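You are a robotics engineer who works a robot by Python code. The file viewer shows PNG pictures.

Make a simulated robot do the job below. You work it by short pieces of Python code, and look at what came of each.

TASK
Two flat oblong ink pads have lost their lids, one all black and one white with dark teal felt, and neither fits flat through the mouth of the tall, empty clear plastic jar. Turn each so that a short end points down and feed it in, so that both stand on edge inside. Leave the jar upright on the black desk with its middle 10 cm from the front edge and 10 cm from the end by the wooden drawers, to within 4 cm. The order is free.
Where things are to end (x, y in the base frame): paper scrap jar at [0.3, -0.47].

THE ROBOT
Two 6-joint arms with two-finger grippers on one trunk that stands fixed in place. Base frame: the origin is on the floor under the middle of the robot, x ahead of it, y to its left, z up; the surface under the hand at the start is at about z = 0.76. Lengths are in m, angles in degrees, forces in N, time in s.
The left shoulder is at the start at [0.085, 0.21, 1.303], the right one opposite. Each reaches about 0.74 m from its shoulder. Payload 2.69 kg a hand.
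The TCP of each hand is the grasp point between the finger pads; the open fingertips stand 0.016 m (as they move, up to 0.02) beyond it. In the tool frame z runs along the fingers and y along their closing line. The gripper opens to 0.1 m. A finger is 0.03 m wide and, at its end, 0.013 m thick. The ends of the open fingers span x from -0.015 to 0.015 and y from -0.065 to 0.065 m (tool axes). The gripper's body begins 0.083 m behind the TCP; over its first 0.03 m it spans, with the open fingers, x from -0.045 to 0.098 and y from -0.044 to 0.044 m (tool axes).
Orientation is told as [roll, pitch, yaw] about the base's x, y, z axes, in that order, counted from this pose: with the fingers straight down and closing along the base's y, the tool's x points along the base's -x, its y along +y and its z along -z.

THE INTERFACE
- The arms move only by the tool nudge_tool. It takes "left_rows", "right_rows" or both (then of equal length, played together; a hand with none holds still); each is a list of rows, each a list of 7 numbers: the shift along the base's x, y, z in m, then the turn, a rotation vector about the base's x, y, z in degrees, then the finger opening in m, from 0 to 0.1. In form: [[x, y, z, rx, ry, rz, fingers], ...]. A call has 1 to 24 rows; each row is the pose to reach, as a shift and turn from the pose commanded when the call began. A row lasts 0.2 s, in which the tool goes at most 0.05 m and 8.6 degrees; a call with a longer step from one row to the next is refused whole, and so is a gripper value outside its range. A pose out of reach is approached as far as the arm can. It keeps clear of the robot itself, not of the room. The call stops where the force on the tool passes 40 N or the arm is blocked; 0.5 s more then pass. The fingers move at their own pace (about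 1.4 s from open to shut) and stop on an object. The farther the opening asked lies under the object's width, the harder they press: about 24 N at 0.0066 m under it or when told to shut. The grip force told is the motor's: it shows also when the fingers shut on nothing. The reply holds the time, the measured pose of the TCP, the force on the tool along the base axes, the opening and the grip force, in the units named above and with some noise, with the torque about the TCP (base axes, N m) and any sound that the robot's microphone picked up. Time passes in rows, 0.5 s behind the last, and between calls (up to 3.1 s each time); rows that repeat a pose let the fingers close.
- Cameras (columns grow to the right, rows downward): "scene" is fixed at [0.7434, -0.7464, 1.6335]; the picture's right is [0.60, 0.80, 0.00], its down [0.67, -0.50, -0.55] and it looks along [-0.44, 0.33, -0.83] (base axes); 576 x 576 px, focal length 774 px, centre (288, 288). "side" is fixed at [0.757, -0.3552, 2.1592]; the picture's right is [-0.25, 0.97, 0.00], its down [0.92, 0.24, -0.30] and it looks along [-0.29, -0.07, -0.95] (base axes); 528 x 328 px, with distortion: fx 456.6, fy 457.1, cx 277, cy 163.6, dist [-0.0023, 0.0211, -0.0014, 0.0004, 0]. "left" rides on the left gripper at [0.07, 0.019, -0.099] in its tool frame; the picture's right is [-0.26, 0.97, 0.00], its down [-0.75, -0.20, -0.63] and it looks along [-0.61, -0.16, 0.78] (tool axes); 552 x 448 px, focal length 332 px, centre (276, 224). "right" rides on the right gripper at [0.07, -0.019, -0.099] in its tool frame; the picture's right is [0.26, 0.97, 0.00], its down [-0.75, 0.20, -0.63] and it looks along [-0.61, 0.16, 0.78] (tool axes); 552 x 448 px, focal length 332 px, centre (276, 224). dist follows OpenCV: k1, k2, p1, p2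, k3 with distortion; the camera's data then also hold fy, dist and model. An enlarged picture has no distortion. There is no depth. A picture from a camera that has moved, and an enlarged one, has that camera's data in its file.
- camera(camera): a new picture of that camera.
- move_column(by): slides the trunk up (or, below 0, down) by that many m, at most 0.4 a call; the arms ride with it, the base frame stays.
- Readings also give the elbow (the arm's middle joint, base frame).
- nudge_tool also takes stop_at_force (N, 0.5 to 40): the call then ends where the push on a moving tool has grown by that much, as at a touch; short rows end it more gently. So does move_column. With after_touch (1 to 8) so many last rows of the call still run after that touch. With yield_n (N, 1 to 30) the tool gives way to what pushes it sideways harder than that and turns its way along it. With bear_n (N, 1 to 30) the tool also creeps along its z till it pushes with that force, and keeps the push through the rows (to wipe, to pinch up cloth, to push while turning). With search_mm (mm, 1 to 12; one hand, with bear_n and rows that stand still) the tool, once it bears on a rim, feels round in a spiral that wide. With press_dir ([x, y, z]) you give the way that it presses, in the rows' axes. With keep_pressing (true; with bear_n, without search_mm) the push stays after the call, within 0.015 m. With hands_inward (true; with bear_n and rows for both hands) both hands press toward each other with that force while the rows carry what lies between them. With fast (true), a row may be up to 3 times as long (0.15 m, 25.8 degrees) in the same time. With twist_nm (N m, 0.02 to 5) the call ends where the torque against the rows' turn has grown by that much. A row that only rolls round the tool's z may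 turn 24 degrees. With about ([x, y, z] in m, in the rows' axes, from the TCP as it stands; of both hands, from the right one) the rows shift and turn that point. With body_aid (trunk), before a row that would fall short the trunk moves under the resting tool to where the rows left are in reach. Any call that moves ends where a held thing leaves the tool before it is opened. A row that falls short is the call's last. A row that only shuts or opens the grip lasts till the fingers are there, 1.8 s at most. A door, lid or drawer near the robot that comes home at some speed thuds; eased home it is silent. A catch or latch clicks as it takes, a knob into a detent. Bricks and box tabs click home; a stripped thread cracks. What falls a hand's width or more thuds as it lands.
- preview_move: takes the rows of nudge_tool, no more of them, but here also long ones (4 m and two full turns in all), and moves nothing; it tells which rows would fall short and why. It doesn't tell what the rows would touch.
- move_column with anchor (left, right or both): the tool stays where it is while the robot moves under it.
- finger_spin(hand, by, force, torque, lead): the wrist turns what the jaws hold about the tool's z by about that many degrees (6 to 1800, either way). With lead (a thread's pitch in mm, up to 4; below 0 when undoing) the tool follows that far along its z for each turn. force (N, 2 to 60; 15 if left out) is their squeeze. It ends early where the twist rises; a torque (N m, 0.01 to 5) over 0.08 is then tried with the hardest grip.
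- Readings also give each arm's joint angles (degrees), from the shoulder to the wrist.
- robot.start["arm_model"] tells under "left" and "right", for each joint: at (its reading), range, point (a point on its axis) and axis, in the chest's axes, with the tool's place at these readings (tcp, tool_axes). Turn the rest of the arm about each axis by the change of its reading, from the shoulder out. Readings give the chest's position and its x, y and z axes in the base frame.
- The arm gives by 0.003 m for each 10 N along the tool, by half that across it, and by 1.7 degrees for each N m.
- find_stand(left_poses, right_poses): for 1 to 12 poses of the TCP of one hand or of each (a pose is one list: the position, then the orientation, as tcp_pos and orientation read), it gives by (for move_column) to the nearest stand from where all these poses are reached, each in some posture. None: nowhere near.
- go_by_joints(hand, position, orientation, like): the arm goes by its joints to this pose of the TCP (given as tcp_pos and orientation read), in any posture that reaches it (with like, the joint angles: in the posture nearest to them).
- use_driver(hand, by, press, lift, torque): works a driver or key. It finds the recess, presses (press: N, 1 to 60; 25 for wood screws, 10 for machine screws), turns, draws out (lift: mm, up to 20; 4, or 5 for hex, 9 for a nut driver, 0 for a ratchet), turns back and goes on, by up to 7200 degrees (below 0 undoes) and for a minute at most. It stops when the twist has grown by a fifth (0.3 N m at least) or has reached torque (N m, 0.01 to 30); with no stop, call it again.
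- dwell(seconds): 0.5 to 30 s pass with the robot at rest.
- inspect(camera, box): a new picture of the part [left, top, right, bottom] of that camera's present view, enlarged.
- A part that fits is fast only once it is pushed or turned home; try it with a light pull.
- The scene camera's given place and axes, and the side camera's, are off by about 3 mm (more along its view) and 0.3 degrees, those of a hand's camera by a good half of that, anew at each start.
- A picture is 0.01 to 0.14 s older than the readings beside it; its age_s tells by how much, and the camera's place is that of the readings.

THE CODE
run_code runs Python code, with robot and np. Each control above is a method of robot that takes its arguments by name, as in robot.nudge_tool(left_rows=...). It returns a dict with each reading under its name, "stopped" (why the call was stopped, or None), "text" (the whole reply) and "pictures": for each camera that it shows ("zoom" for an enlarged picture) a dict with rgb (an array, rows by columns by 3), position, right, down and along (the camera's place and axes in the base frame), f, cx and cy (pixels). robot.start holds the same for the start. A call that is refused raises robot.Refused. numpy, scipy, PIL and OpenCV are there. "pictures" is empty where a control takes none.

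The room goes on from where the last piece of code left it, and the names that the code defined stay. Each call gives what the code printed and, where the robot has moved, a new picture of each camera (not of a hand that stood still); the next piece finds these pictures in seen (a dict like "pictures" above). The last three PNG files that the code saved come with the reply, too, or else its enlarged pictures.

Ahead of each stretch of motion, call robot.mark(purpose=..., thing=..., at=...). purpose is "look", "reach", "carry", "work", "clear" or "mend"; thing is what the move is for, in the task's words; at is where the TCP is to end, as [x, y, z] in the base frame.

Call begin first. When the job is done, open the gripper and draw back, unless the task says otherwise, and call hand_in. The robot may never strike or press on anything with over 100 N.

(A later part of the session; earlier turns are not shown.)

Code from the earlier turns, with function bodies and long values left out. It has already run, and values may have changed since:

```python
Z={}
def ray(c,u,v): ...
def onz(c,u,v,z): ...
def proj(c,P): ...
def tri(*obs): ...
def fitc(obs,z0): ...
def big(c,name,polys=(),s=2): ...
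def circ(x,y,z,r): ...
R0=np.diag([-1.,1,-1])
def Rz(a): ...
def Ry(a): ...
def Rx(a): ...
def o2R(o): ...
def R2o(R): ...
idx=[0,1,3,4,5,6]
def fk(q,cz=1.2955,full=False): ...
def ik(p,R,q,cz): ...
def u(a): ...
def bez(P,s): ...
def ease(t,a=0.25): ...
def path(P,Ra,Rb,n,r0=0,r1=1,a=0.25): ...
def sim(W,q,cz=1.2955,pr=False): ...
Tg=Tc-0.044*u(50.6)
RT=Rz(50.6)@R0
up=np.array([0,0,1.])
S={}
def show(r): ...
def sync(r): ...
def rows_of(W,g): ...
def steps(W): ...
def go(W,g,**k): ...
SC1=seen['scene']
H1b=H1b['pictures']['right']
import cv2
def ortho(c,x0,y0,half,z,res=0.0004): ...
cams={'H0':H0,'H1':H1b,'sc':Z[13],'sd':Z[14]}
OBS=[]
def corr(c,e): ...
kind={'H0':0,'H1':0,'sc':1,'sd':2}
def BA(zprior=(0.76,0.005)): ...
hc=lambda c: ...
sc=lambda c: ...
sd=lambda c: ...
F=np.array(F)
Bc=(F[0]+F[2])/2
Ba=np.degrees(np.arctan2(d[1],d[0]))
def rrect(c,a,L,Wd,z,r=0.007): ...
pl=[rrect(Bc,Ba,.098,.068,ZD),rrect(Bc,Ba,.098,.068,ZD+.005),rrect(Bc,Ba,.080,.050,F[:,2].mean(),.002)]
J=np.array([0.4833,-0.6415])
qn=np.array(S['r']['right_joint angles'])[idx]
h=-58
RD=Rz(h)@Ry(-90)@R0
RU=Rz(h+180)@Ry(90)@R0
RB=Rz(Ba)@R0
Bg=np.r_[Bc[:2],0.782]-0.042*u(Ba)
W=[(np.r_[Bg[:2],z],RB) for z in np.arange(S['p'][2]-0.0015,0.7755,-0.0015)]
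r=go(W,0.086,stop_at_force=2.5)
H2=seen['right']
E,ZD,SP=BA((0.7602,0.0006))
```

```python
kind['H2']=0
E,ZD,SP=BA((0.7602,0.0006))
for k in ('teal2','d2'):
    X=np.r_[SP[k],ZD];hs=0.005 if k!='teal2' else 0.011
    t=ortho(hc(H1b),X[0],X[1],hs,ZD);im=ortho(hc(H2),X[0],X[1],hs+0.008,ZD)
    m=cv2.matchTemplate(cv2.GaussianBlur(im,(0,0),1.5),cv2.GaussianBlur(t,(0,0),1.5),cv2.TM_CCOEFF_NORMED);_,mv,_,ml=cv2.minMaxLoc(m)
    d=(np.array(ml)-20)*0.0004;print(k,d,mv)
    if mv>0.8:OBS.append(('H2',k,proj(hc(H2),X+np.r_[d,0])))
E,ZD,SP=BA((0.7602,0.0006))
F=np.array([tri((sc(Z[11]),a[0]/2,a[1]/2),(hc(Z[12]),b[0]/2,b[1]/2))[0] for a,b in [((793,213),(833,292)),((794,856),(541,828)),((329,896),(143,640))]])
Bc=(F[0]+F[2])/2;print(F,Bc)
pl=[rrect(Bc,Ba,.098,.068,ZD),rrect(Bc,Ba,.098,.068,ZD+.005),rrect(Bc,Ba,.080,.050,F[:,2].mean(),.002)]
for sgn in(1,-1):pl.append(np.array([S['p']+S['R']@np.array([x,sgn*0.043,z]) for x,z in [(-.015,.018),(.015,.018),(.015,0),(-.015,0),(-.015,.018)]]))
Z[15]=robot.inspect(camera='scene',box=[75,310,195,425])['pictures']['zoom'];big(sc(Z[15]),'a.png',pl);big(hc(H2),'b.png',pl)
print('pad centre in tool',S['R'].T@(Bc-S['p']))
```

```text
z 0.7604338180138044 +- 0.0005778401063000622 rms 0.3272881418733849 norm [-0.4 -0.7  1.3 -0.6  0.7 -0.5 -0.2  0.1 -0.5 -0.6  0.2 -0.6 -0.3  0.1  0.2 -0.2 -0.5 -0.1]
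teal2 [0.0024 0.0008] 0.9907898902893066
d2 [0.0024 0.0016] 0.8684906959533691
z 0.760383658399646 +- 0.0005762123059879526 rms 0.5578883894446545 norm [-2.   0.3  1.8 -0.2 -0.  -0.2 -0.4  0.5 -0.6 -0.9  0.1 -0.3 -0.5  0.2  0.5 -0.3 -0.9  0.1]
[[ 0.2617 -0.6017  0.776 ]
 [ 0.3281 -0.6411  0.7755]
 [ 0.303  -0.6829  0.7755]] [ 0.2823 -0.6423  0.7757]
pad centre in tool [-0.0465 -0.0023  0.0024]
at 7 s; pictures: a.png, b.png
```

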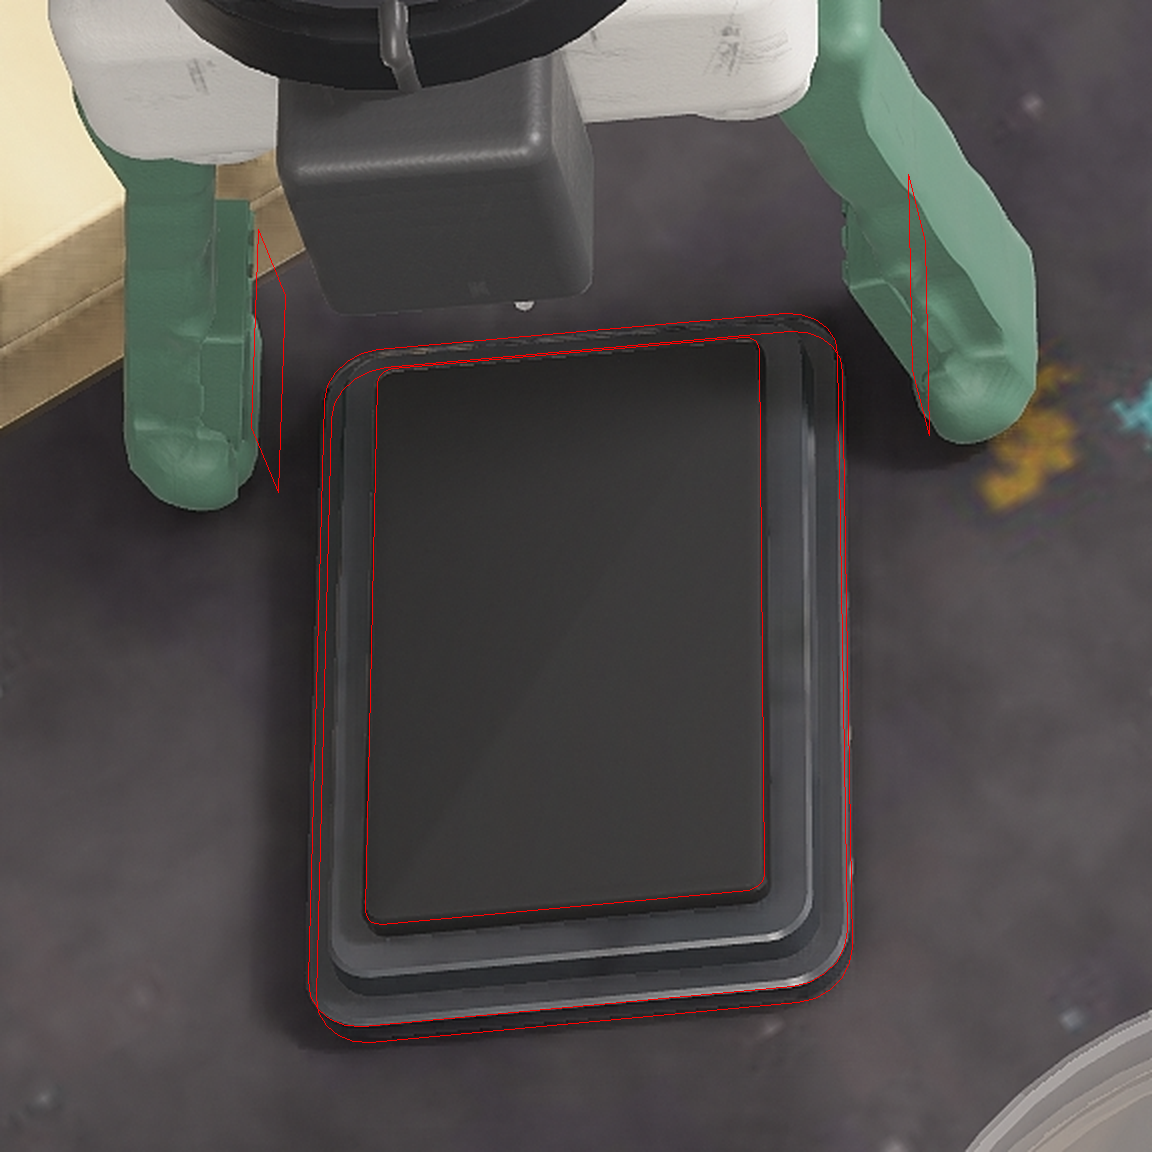

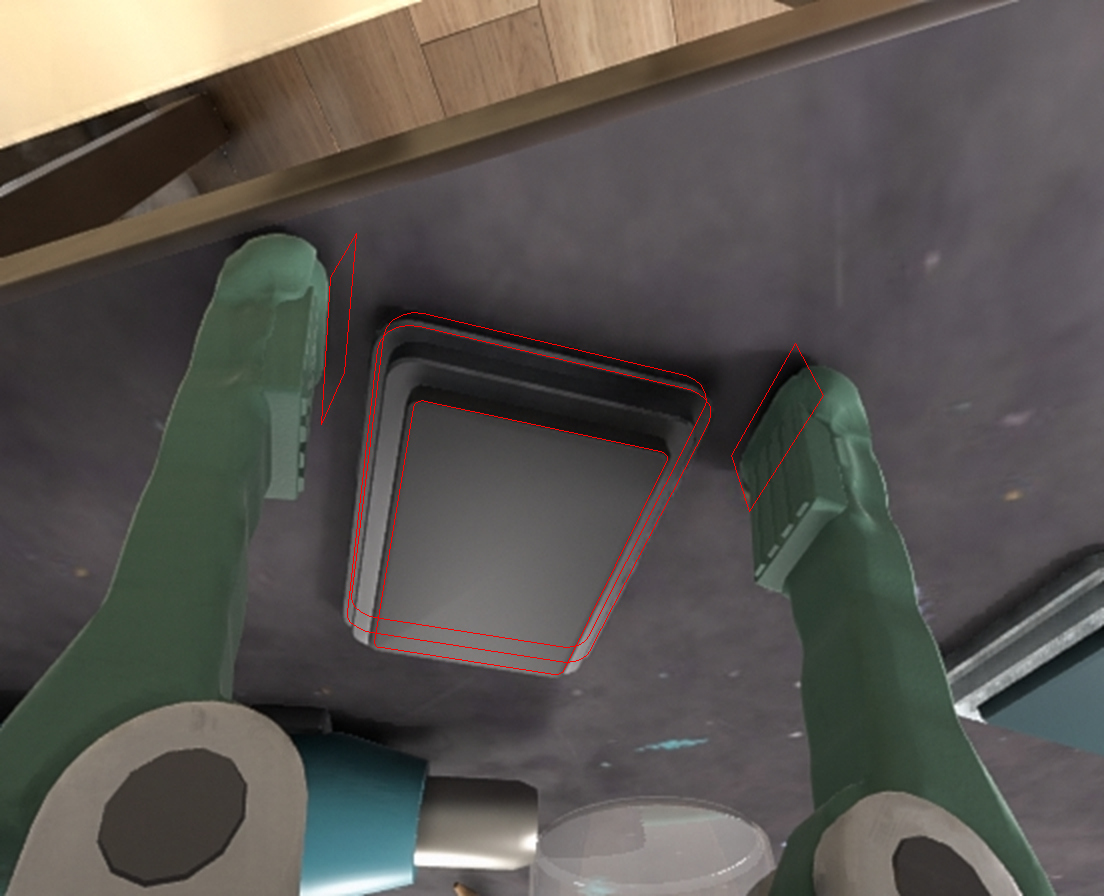

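```python
p=S['p']+S['R']@np.array([-0.0055,-0.0015,0]);p[2]=0.7797
W=[(p,RB)]*4
r=go(W,[0.083,0.07,0.05,0.05])
Z[16]=robot.inspect(camera='scene',box=[75,310,195,425])['pictures']['zoom'];big(Z[16],'a.png')
H3=robot.camera(camera='right')['pictures']['right'];big(H3,'b.png')
```

```text
stopped: None
clock: 9.3
right_tcp_pos: [0.2475, -0.6215, 0.7921]
right_orientation: [0.9, -0.6, -30.7]
right_wrist_force: [-1.4, -2.1, 21.9]
right_mean force: [-0.47, -1.45, 7.94]
right_wrist_torque: [0.58, -0.39, -0.01]
right_gripper_width: 0.0579
right_gripper_force: 20.9
right_joint angles: [-0.9, 55.5, 0.0, 56.9, 61.6, -70.8, 1.5]
right_elbow: [0.0938, -0.4485, 1.0812]
right joints allow a turn about the tool's z of: [170.0, -170.0]
trunk travel left (down, up): [-0.804, 0.136]
chest position: [-0.0025, 0.0035, 1.2463]
aim [ 0.2475 -0.6207  0.7797] err [ 0.     -0.0008  0.0124] [ 0.4683 -0.975  -0.0835]
at 9 s; pictures: scene, right, side, a.png, b.png
```

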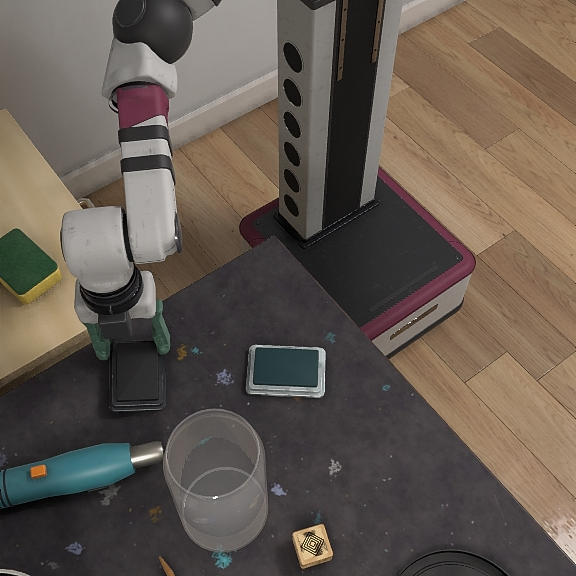

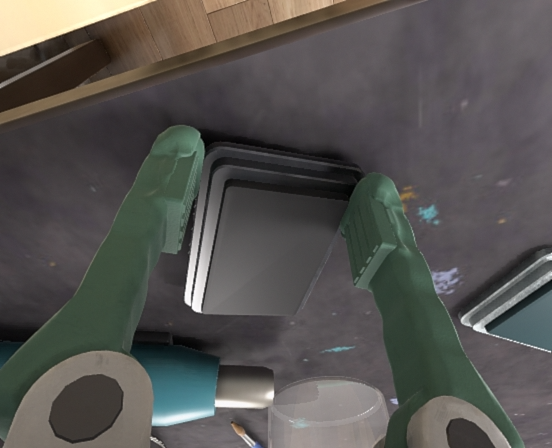

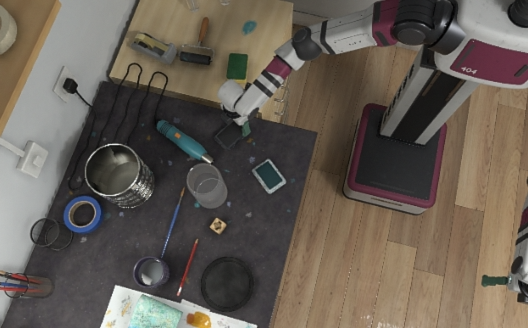

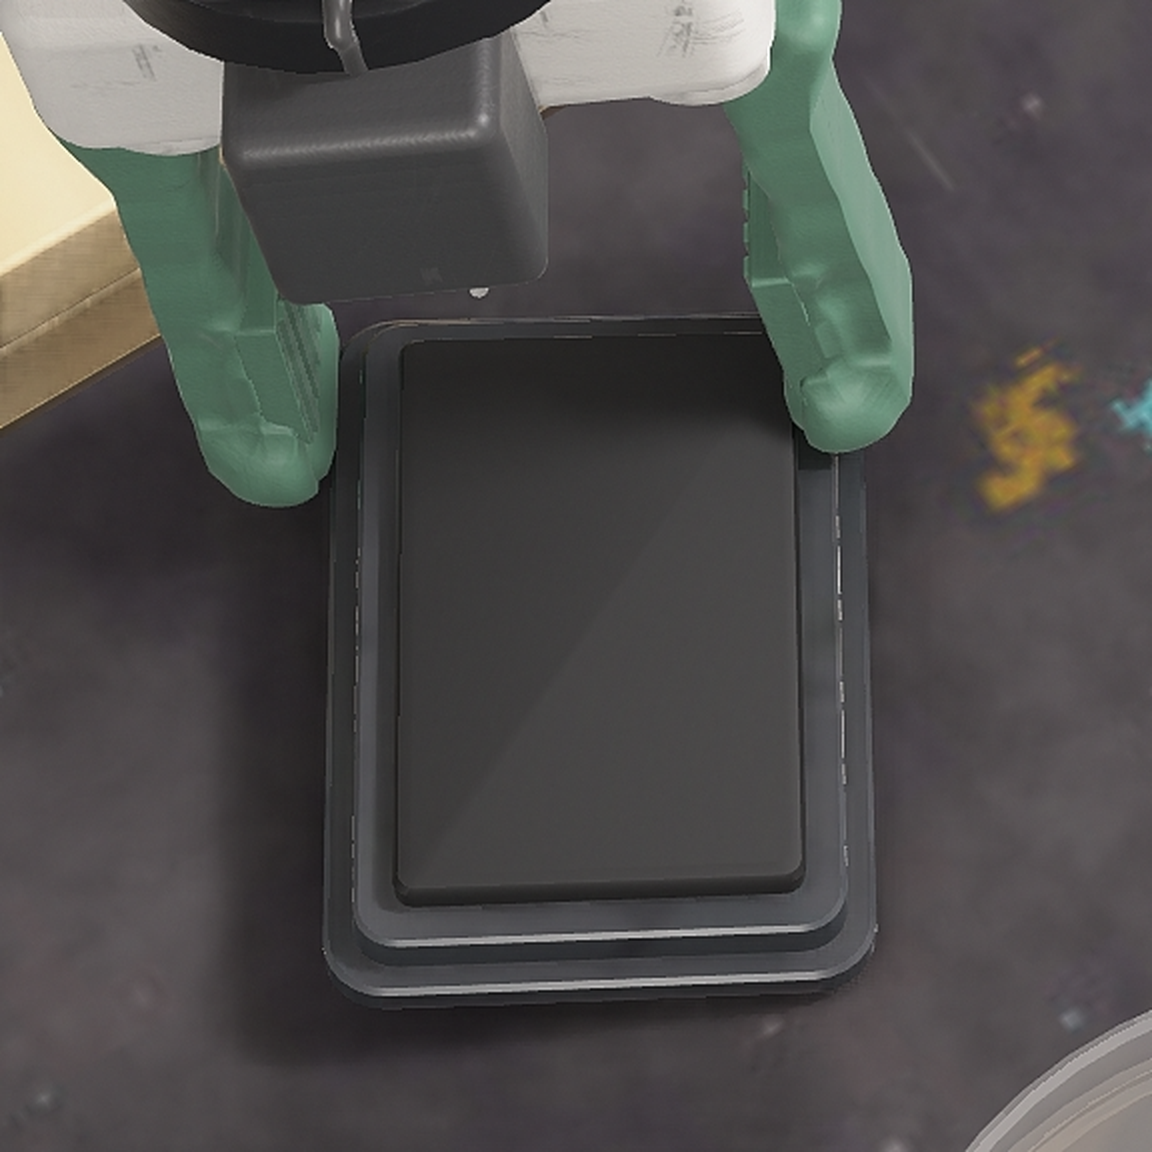

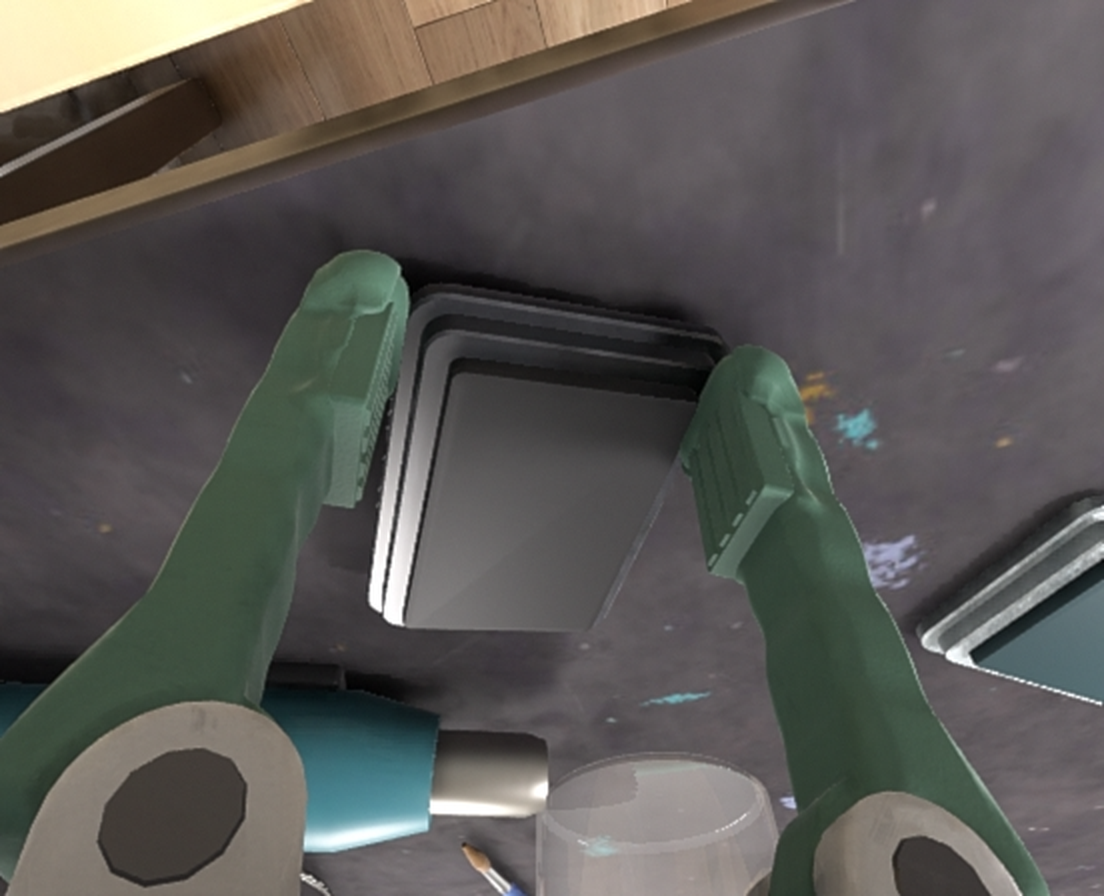

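```python
r=S['r'];pm=np.array(r['right_tcp_pos']);Rm=o2R(r['right_orientation'])
for nm,a,b in [('near-left',(405,345),(455,373)),('far-left',(400,885),(406,626)),('far-right',(799,869),(592,629))]:
    X,e=tri((sc(Z[16]),a[0]/2,a[1]/2),(hc(H3),b[0]/2,b[1]/2));print(nm,X,e,Rm.T@(X-pm))
def tool_on_x(c,p,R,uv,x):
    o,d=ray(c,*uv);o=R.T@(o-p);d=R.T@d;return o+d*(x-o[0])/d[0]
p0=np.array(robot.start['right_tcp_pos']);Rs=o2R(robot.start['right_orientation'])
for xx in (0.011,0.013,0.015):
    print(xx,[tool_on_x(Z[10],p0,Rs,(a/2,b/2),s*xx) for a,b,s in [(497,197,1),(520,508,1),(325,425,-1),(323,765,-1)]])
Z[17]=robot.inspect(camera='right',box=[130,110,250,210])['pictures']['zoom']
Z[18]=robot.inspect(camera='right',box=[310,150,430,250])['pictures']['zoom']
Z[19]=robot.inspect(camera='side',box=[205,108,265,155])['pictures']['zoom']
for k,n in ((17,'a'),(18,'b'),(19,'c')):
    d=dict(Z[k]);d['rgb']=(255*(d['rgb']/255.)**0.6).astype('u1');big(d,n+'.png')
print(Z[17]['position'],H3['position'])
```

```text
near-left [ 0.239  -0.64    0.7843] [0.0002 0.0002] [-0.0021 -0.0203  0.0075]
far-left [ 0.3065 -0.6789  0.7852] [0.0002 0.0002] [-0.0799 -0.0193  0.0075]
far-right [ 0.331  -0.6363  0.7782] [0.0002 0.0002] [-0.0792  0.0296  0.0152]
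0.011 [array([0.011 , 0.0555, 0.0096]), array([ 0.011 ,  0.0456, -0.0209]), array([-0.011 ,  0.0556,  0.0119]), array([-0.011 ,  0.0461, -0.02  ])]
0.013 [array([0.013 , 0.053 , 0.0061]), array([ 0.013 ,  0.0434, -0.0234]), array([-0.013 ,  0.0574,  0.0145]), array([-0.013 ,  0.0477, -0.0182])]
0.015 [array([0.015 , 0.0505, 0.0025]), array([ 0.015 ,  0.0413, -0.026 ]), array([-0.015 ,  0.0592,  0.0172]), array([-0.015 ,  0.0493, -0.0163])]
[ 0.177  -0.6024  0.8888] [ 0.177  -0.6024  0.8888]
at 9 s; pictures: a.png, b.png, c.png
```

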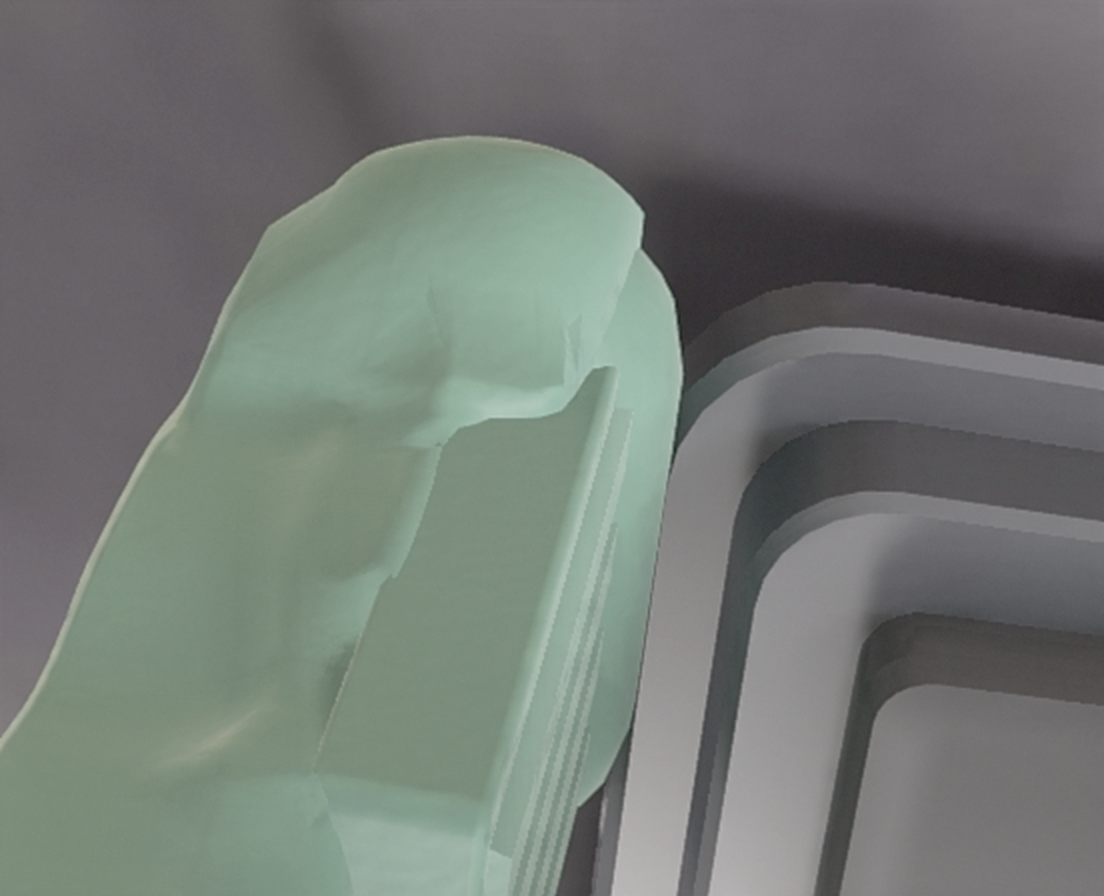

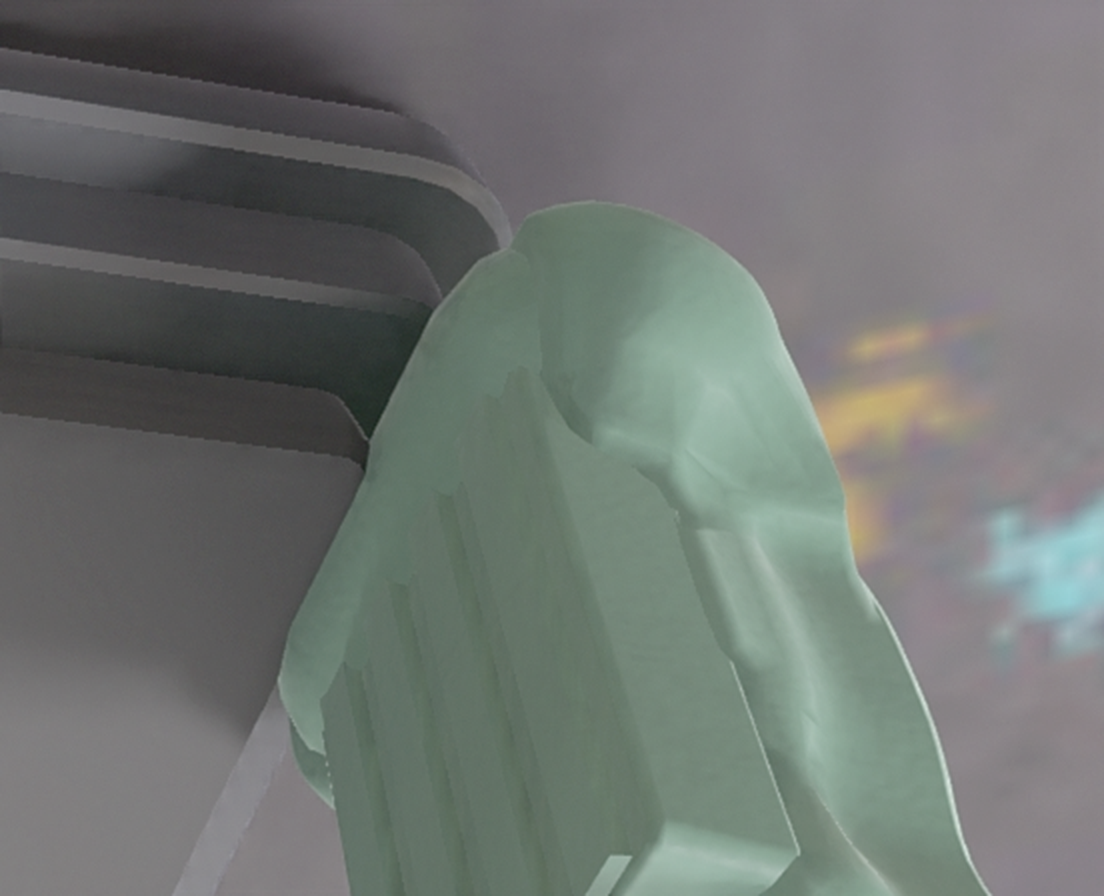

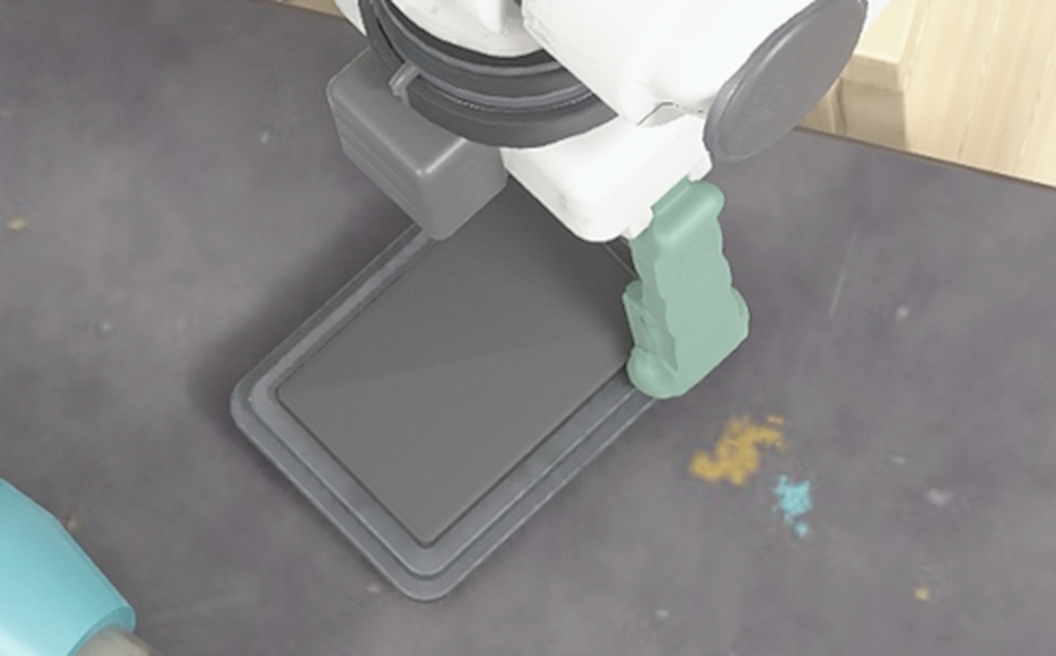

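```python
pg=S['p'].copy()
robot.mark(purpose='mend',thing='black ink pad',at=[float(x) for x in pg])
ty=RB[:,1]
W=[(pg+0.003*up,RB),(pg+0.006*up+0.001*ty,RB),(pg+0.006*up+0.002*ty,RB),(pg+0.004*up+0.002*ty,RB)]
r=go(W,[0.068,0.076,0.076,0.076])
Z[20]=robot.inspect(camera='scene',box=[75,310,195,425])['pictures']['zoom'];big(Z[20],'a.png')
H4=robot.camera(camera='right')['pictures']['right'];big(H4,'b.png')
```

```text
stopped: None
clock: 10.5
right_tcp_pos: [0.2475, -0.6195, 0.7905]
right_orientation: [0.6, -0.5, -30.6]
right_wrist_force: [-1.9, -2.2, 14.2]
right_wrist_torque: [0.39, -0.29, -0.05]
right_gripper_width: 0.0754
right_gripper_force: 0.1
right_joint angles: [-1.9, 55.7, 0.0, 58.9, 61.3, -71.2, 3.0]
right_elbow: [0.0878, -0.4479, 1.085]
right joints allow a turn about the tool's z of: [170.0, -170.0]
trunk travel left (down, up): [-0.804, 0.136]
chest position: [-0.0018, 0.0021, 1.2463]
aim [ 0.2485 -0.619   0.7837] err [-0.001  -0.0005  0.0068] [ 0.2618 -0.7358  0.0144]
at 11 s; pictures: scene, right, side, a.png, b.png
```

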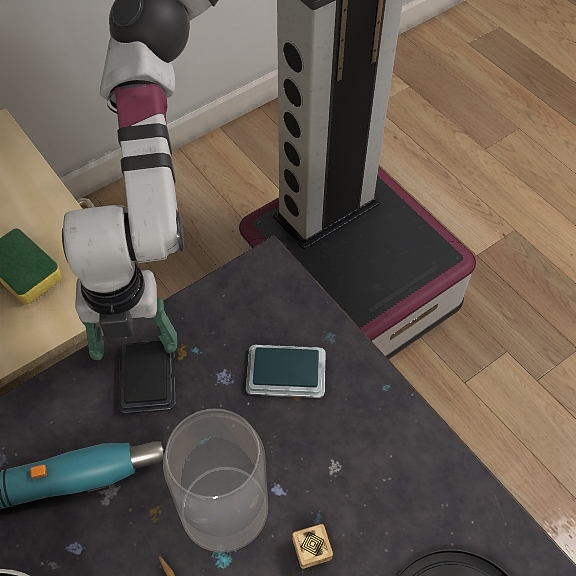

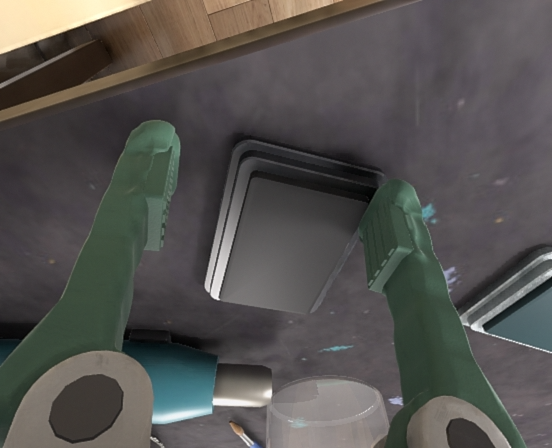

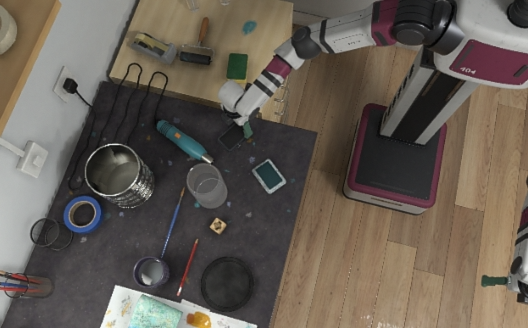

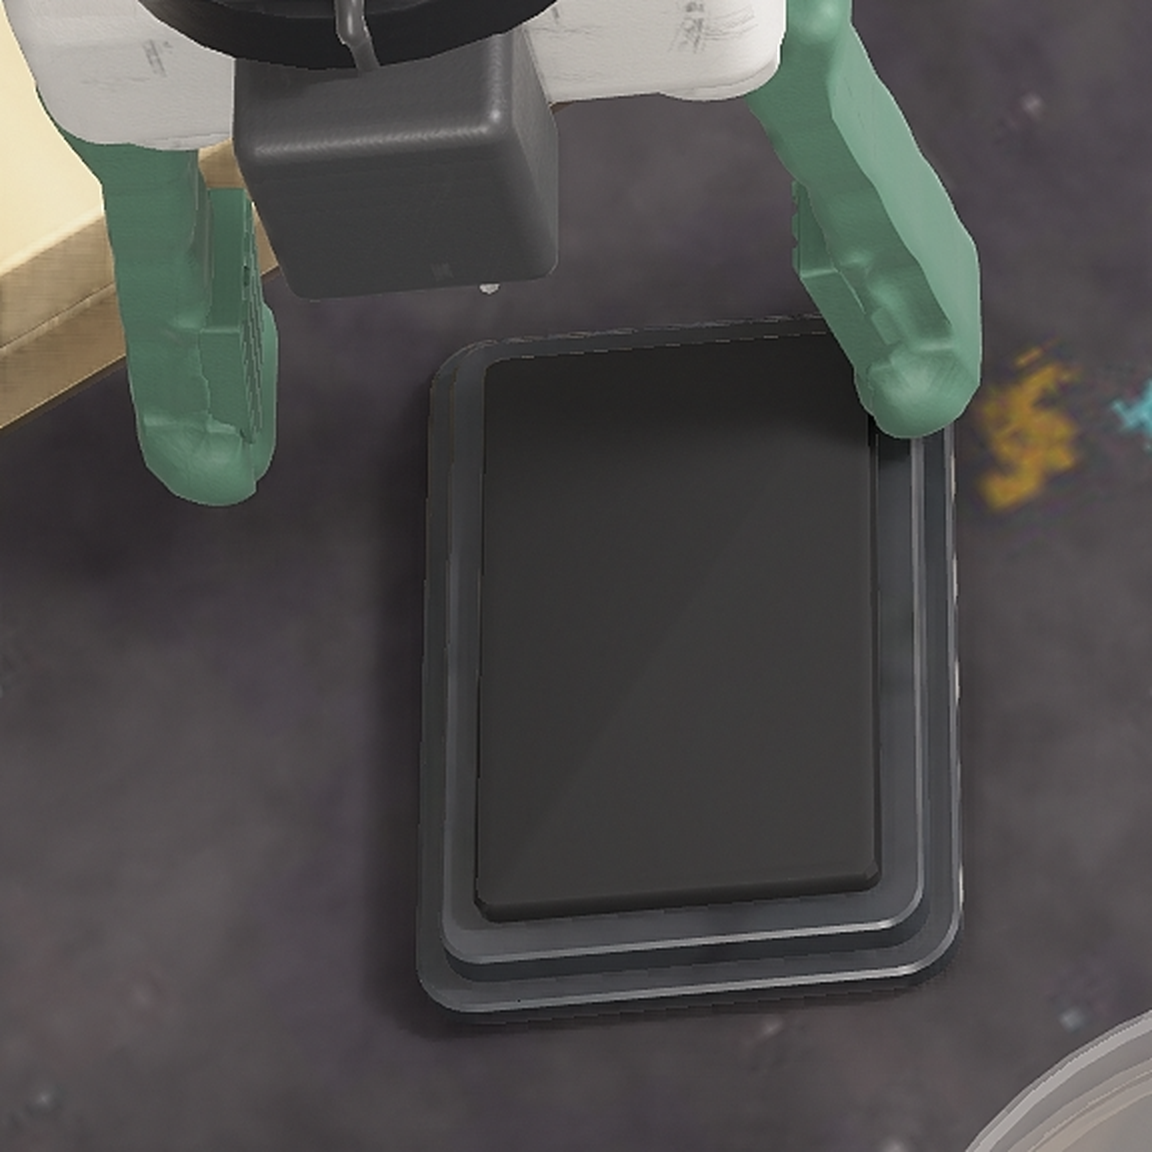

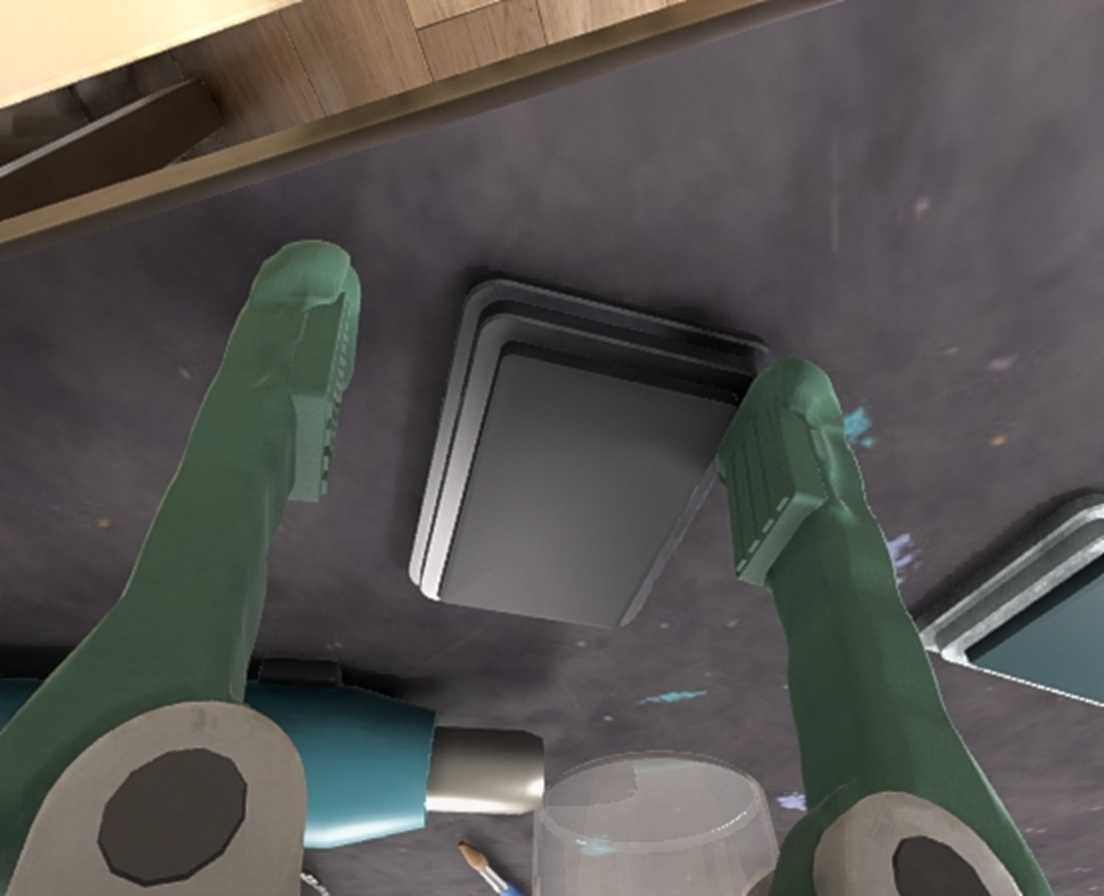

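```python
r=S['r'];pm=np.array(r['right_tcp_pos']);Rm=o2R(r['right_orientation'])
F=[]
for a,b in [((487,366),(503,354)),((481,901),(442,597)),((874,868),(619,625))]:
    X,e=tri((sc(Z[20]),a[0]/2,a[1]/2),(hc(H4),b[0]/2,b[1]/2));print(X,e);F.append(X)
F=np.array(F);Bc=(F[0]+F[2])/2;d=F[1]-F[0];Ba2=np.degrees(np.arctan2(d[1],d[0]));print(Bc,Ba2,Rm.T@(Bc-pm))
assert abs(Ba2-Ba)<3
Ba=Ba2;RB=Rz(Ba)@R0
g=np.r_[Bc[:2],0.7797]-0.037*u(Ba)+0.0007*RB[:,1]
robot.mark(purpose='mend',thing='black ink pad',at=[float(x) for x in g])
p=S['p']
W=[(np.r_[p[:2],0.792],RB),(np.r_[(p+0.2*(g-p))[:2],0.796],RB),(np.r_[(p+0.8*(g-p))[:2],0.796],RB),(np.r_[g[:2],0.791],RB),(np.r_[g[:2],0.784],RB),(np.r_[g[:2],0.7808],RB),(g,RB),(g,RB)]
r=go(W,[0.076]*7+[0.070])
r=go([(g,RB)]*3,[0.066,0.063,0.063])
Z[21]=robot.inspect(camera='scene',box=[80,310,200,425])['pictures']['zoom'];big(Z[21],'a.png')
H5=robot.camera(camera='right')['pictures']['right'];big(H5,'b.png')
```

```text
[ 0.2422 -0.6318  0.7744] [0.0004 0.0004]
[ 0.3092 -0.671   0.775 ] [0.0003 0.0003]
[ 0.3348 -0.6284  0.7748] [0. 0.]
[ 0.2885 -0.6301  0.7746] -30.358981007947982 [-0.0406  0.0116  0.0164]
stopped: None
clock: 12.7
right_tcp_pos: [0.2555, -0.6097, 0.7806]
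right_orientation: [0.3, -0.1, -30.6]
right_wrist_force: [1.1, 0.1, 1.7]
right_wrist_torque: [0.04, -0.04, -0.03]
right_gripper_width: 0.0704
right_gripper_force: 0.4
right_joint angles: [-0.5, 53.4, 0.0, 58.8, 58.2, -71.6, 4.3]
right_elbow: [0.0969, -0.4438, 1.0732]
right joints allow a turn about the tool's z of: [160.0, -170.0]
trunk travel left (down, up): [-0.804, 0.136]
chest position: [0.0008, 0.0, 1.246]
aim [ 0.2569 -0.6108  0.7797] err [-0.0014  0.0011  0.0009] [ 0.2078 -0.2383 -0.2408]
stopped: None
clock: 14.3
right_tcp_pos: [0.2568, -0.6114, 0.7835]
right_orientation: [0.5, -0.2, -30.4]
right_wrist_force: [-0.9, -0.4, 8.6]
right_mean force: [-0.31, -0.13, 5.23]
right_wrist_torque: [0.26, -0.12, 0.01]
right_gripper_width: 0.065
right_gripper_force: 5.1
right_joint angles: [-0.6, 53.9, 0.0, 58.9, 58.9, -71.6, 4.1]
right_elbow: [0.0971, -0.4414, 1.0775]
right joints allow a turn about the tool's z of: [160.0, -170.0]
trunk travel left (down, up): [-0.804, 0.136]
chest position: [-0.001, 0.0016, 1.2467]
aim [ 0.2569 -0.6108  0.7797] err [-0.0001 -0.0006  0.0038] [ 0.3302 -0.4254 -0.0401]
at 14 s; pictures: scene, right, side, a.png, b.png
```

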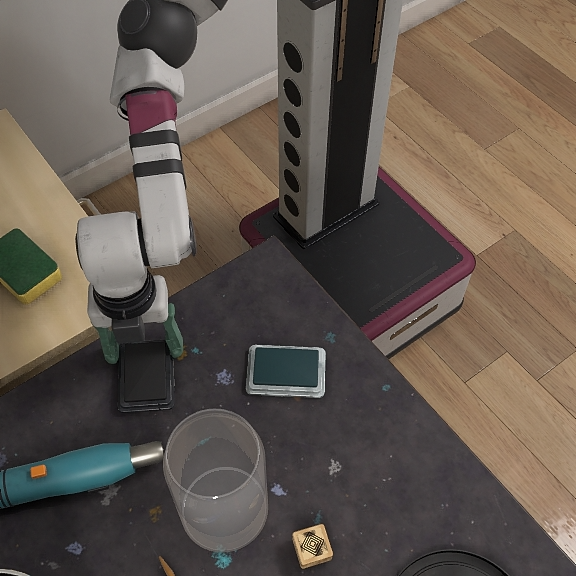

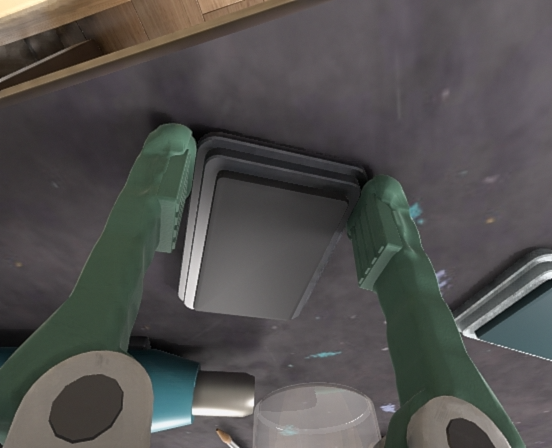

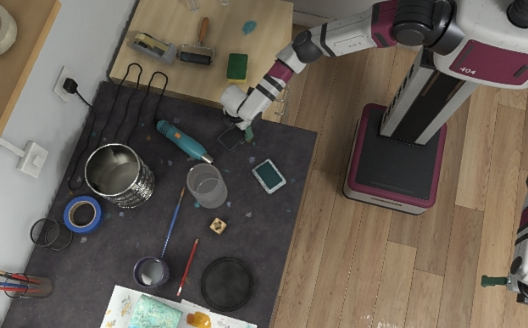

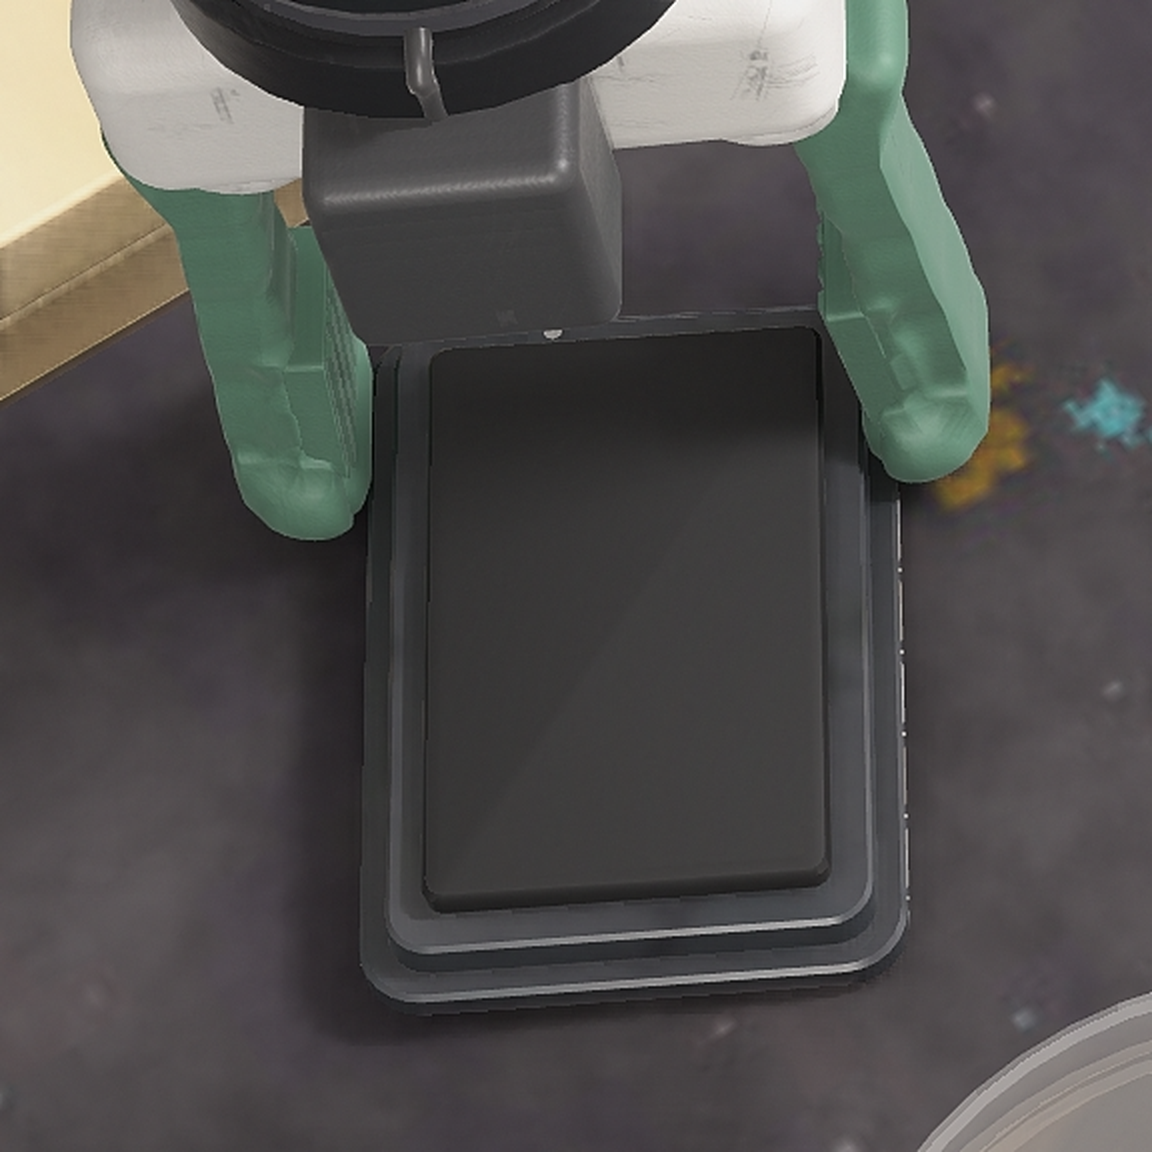

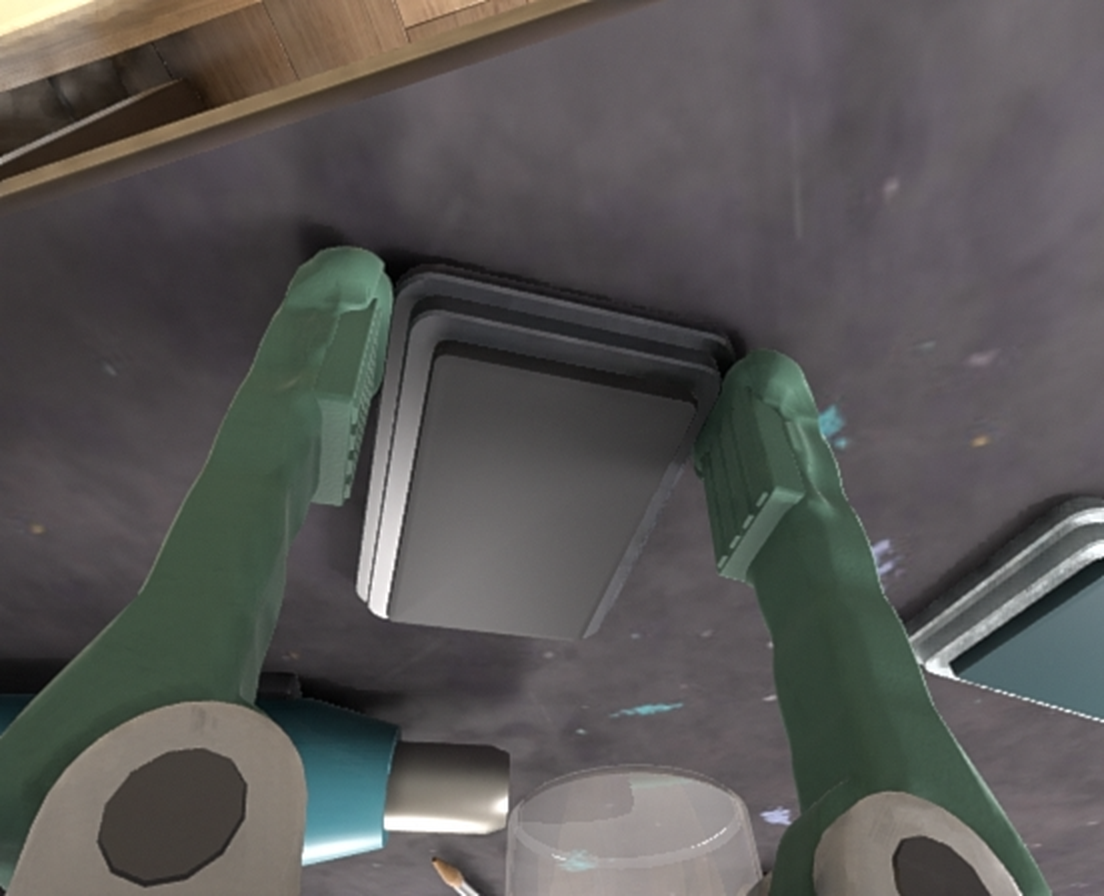

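```python
r5=S['r']
W=[(g+z*up,RB) for z in (0.003,0.007,0.011,0.013)]
r=go(W,0.063)
Z[22]=robot.inspect(camera='scene',box=[80,310,200,425])['pictures']['zoom'];big(Z[22],'a.png')
H6=robot.camera(camera='right')['pictures']['right'];big(H6,'b.png')
```

```text
stopped: stopped in row 4 (right hand): the held thing left the tool; the commanded pose is now the measured one
clock: 15.7
right_tcp_pos: [0.2565, -0.6094, 0.7939]
right_orientation: [0.0, 0.0, -30.6]
right_wrist_force: [-0.3, 0.2, -0.9]
right_wrist_torque: [0.02, -0.02, -0.02]
right_gripper_width: 0.0712
right_gripper_force: 0.4
right_joint angles: [-2.8, 55.3, 0.0, 63.5, 59.4, -72.8, 7.2]
right_elbow: [0.0843, -0.45, 1.0823]
right joints allow a turn about the tool's z of: [160.0, -180.0]
trunk travel left (down, up): [-0.804, 0.136]
chest position: [0.0011, 0.0002, 1.2447]
stopped in row 4 (right hand): the held thing left the tool; the commanded pose is now the measured one
aim [ 0.2565 -0.6094  0.7939] err [0. 0. 0.] [0. 0. 0.]
at 16 s; pictures: scene, right, side, a.png, b.png
```

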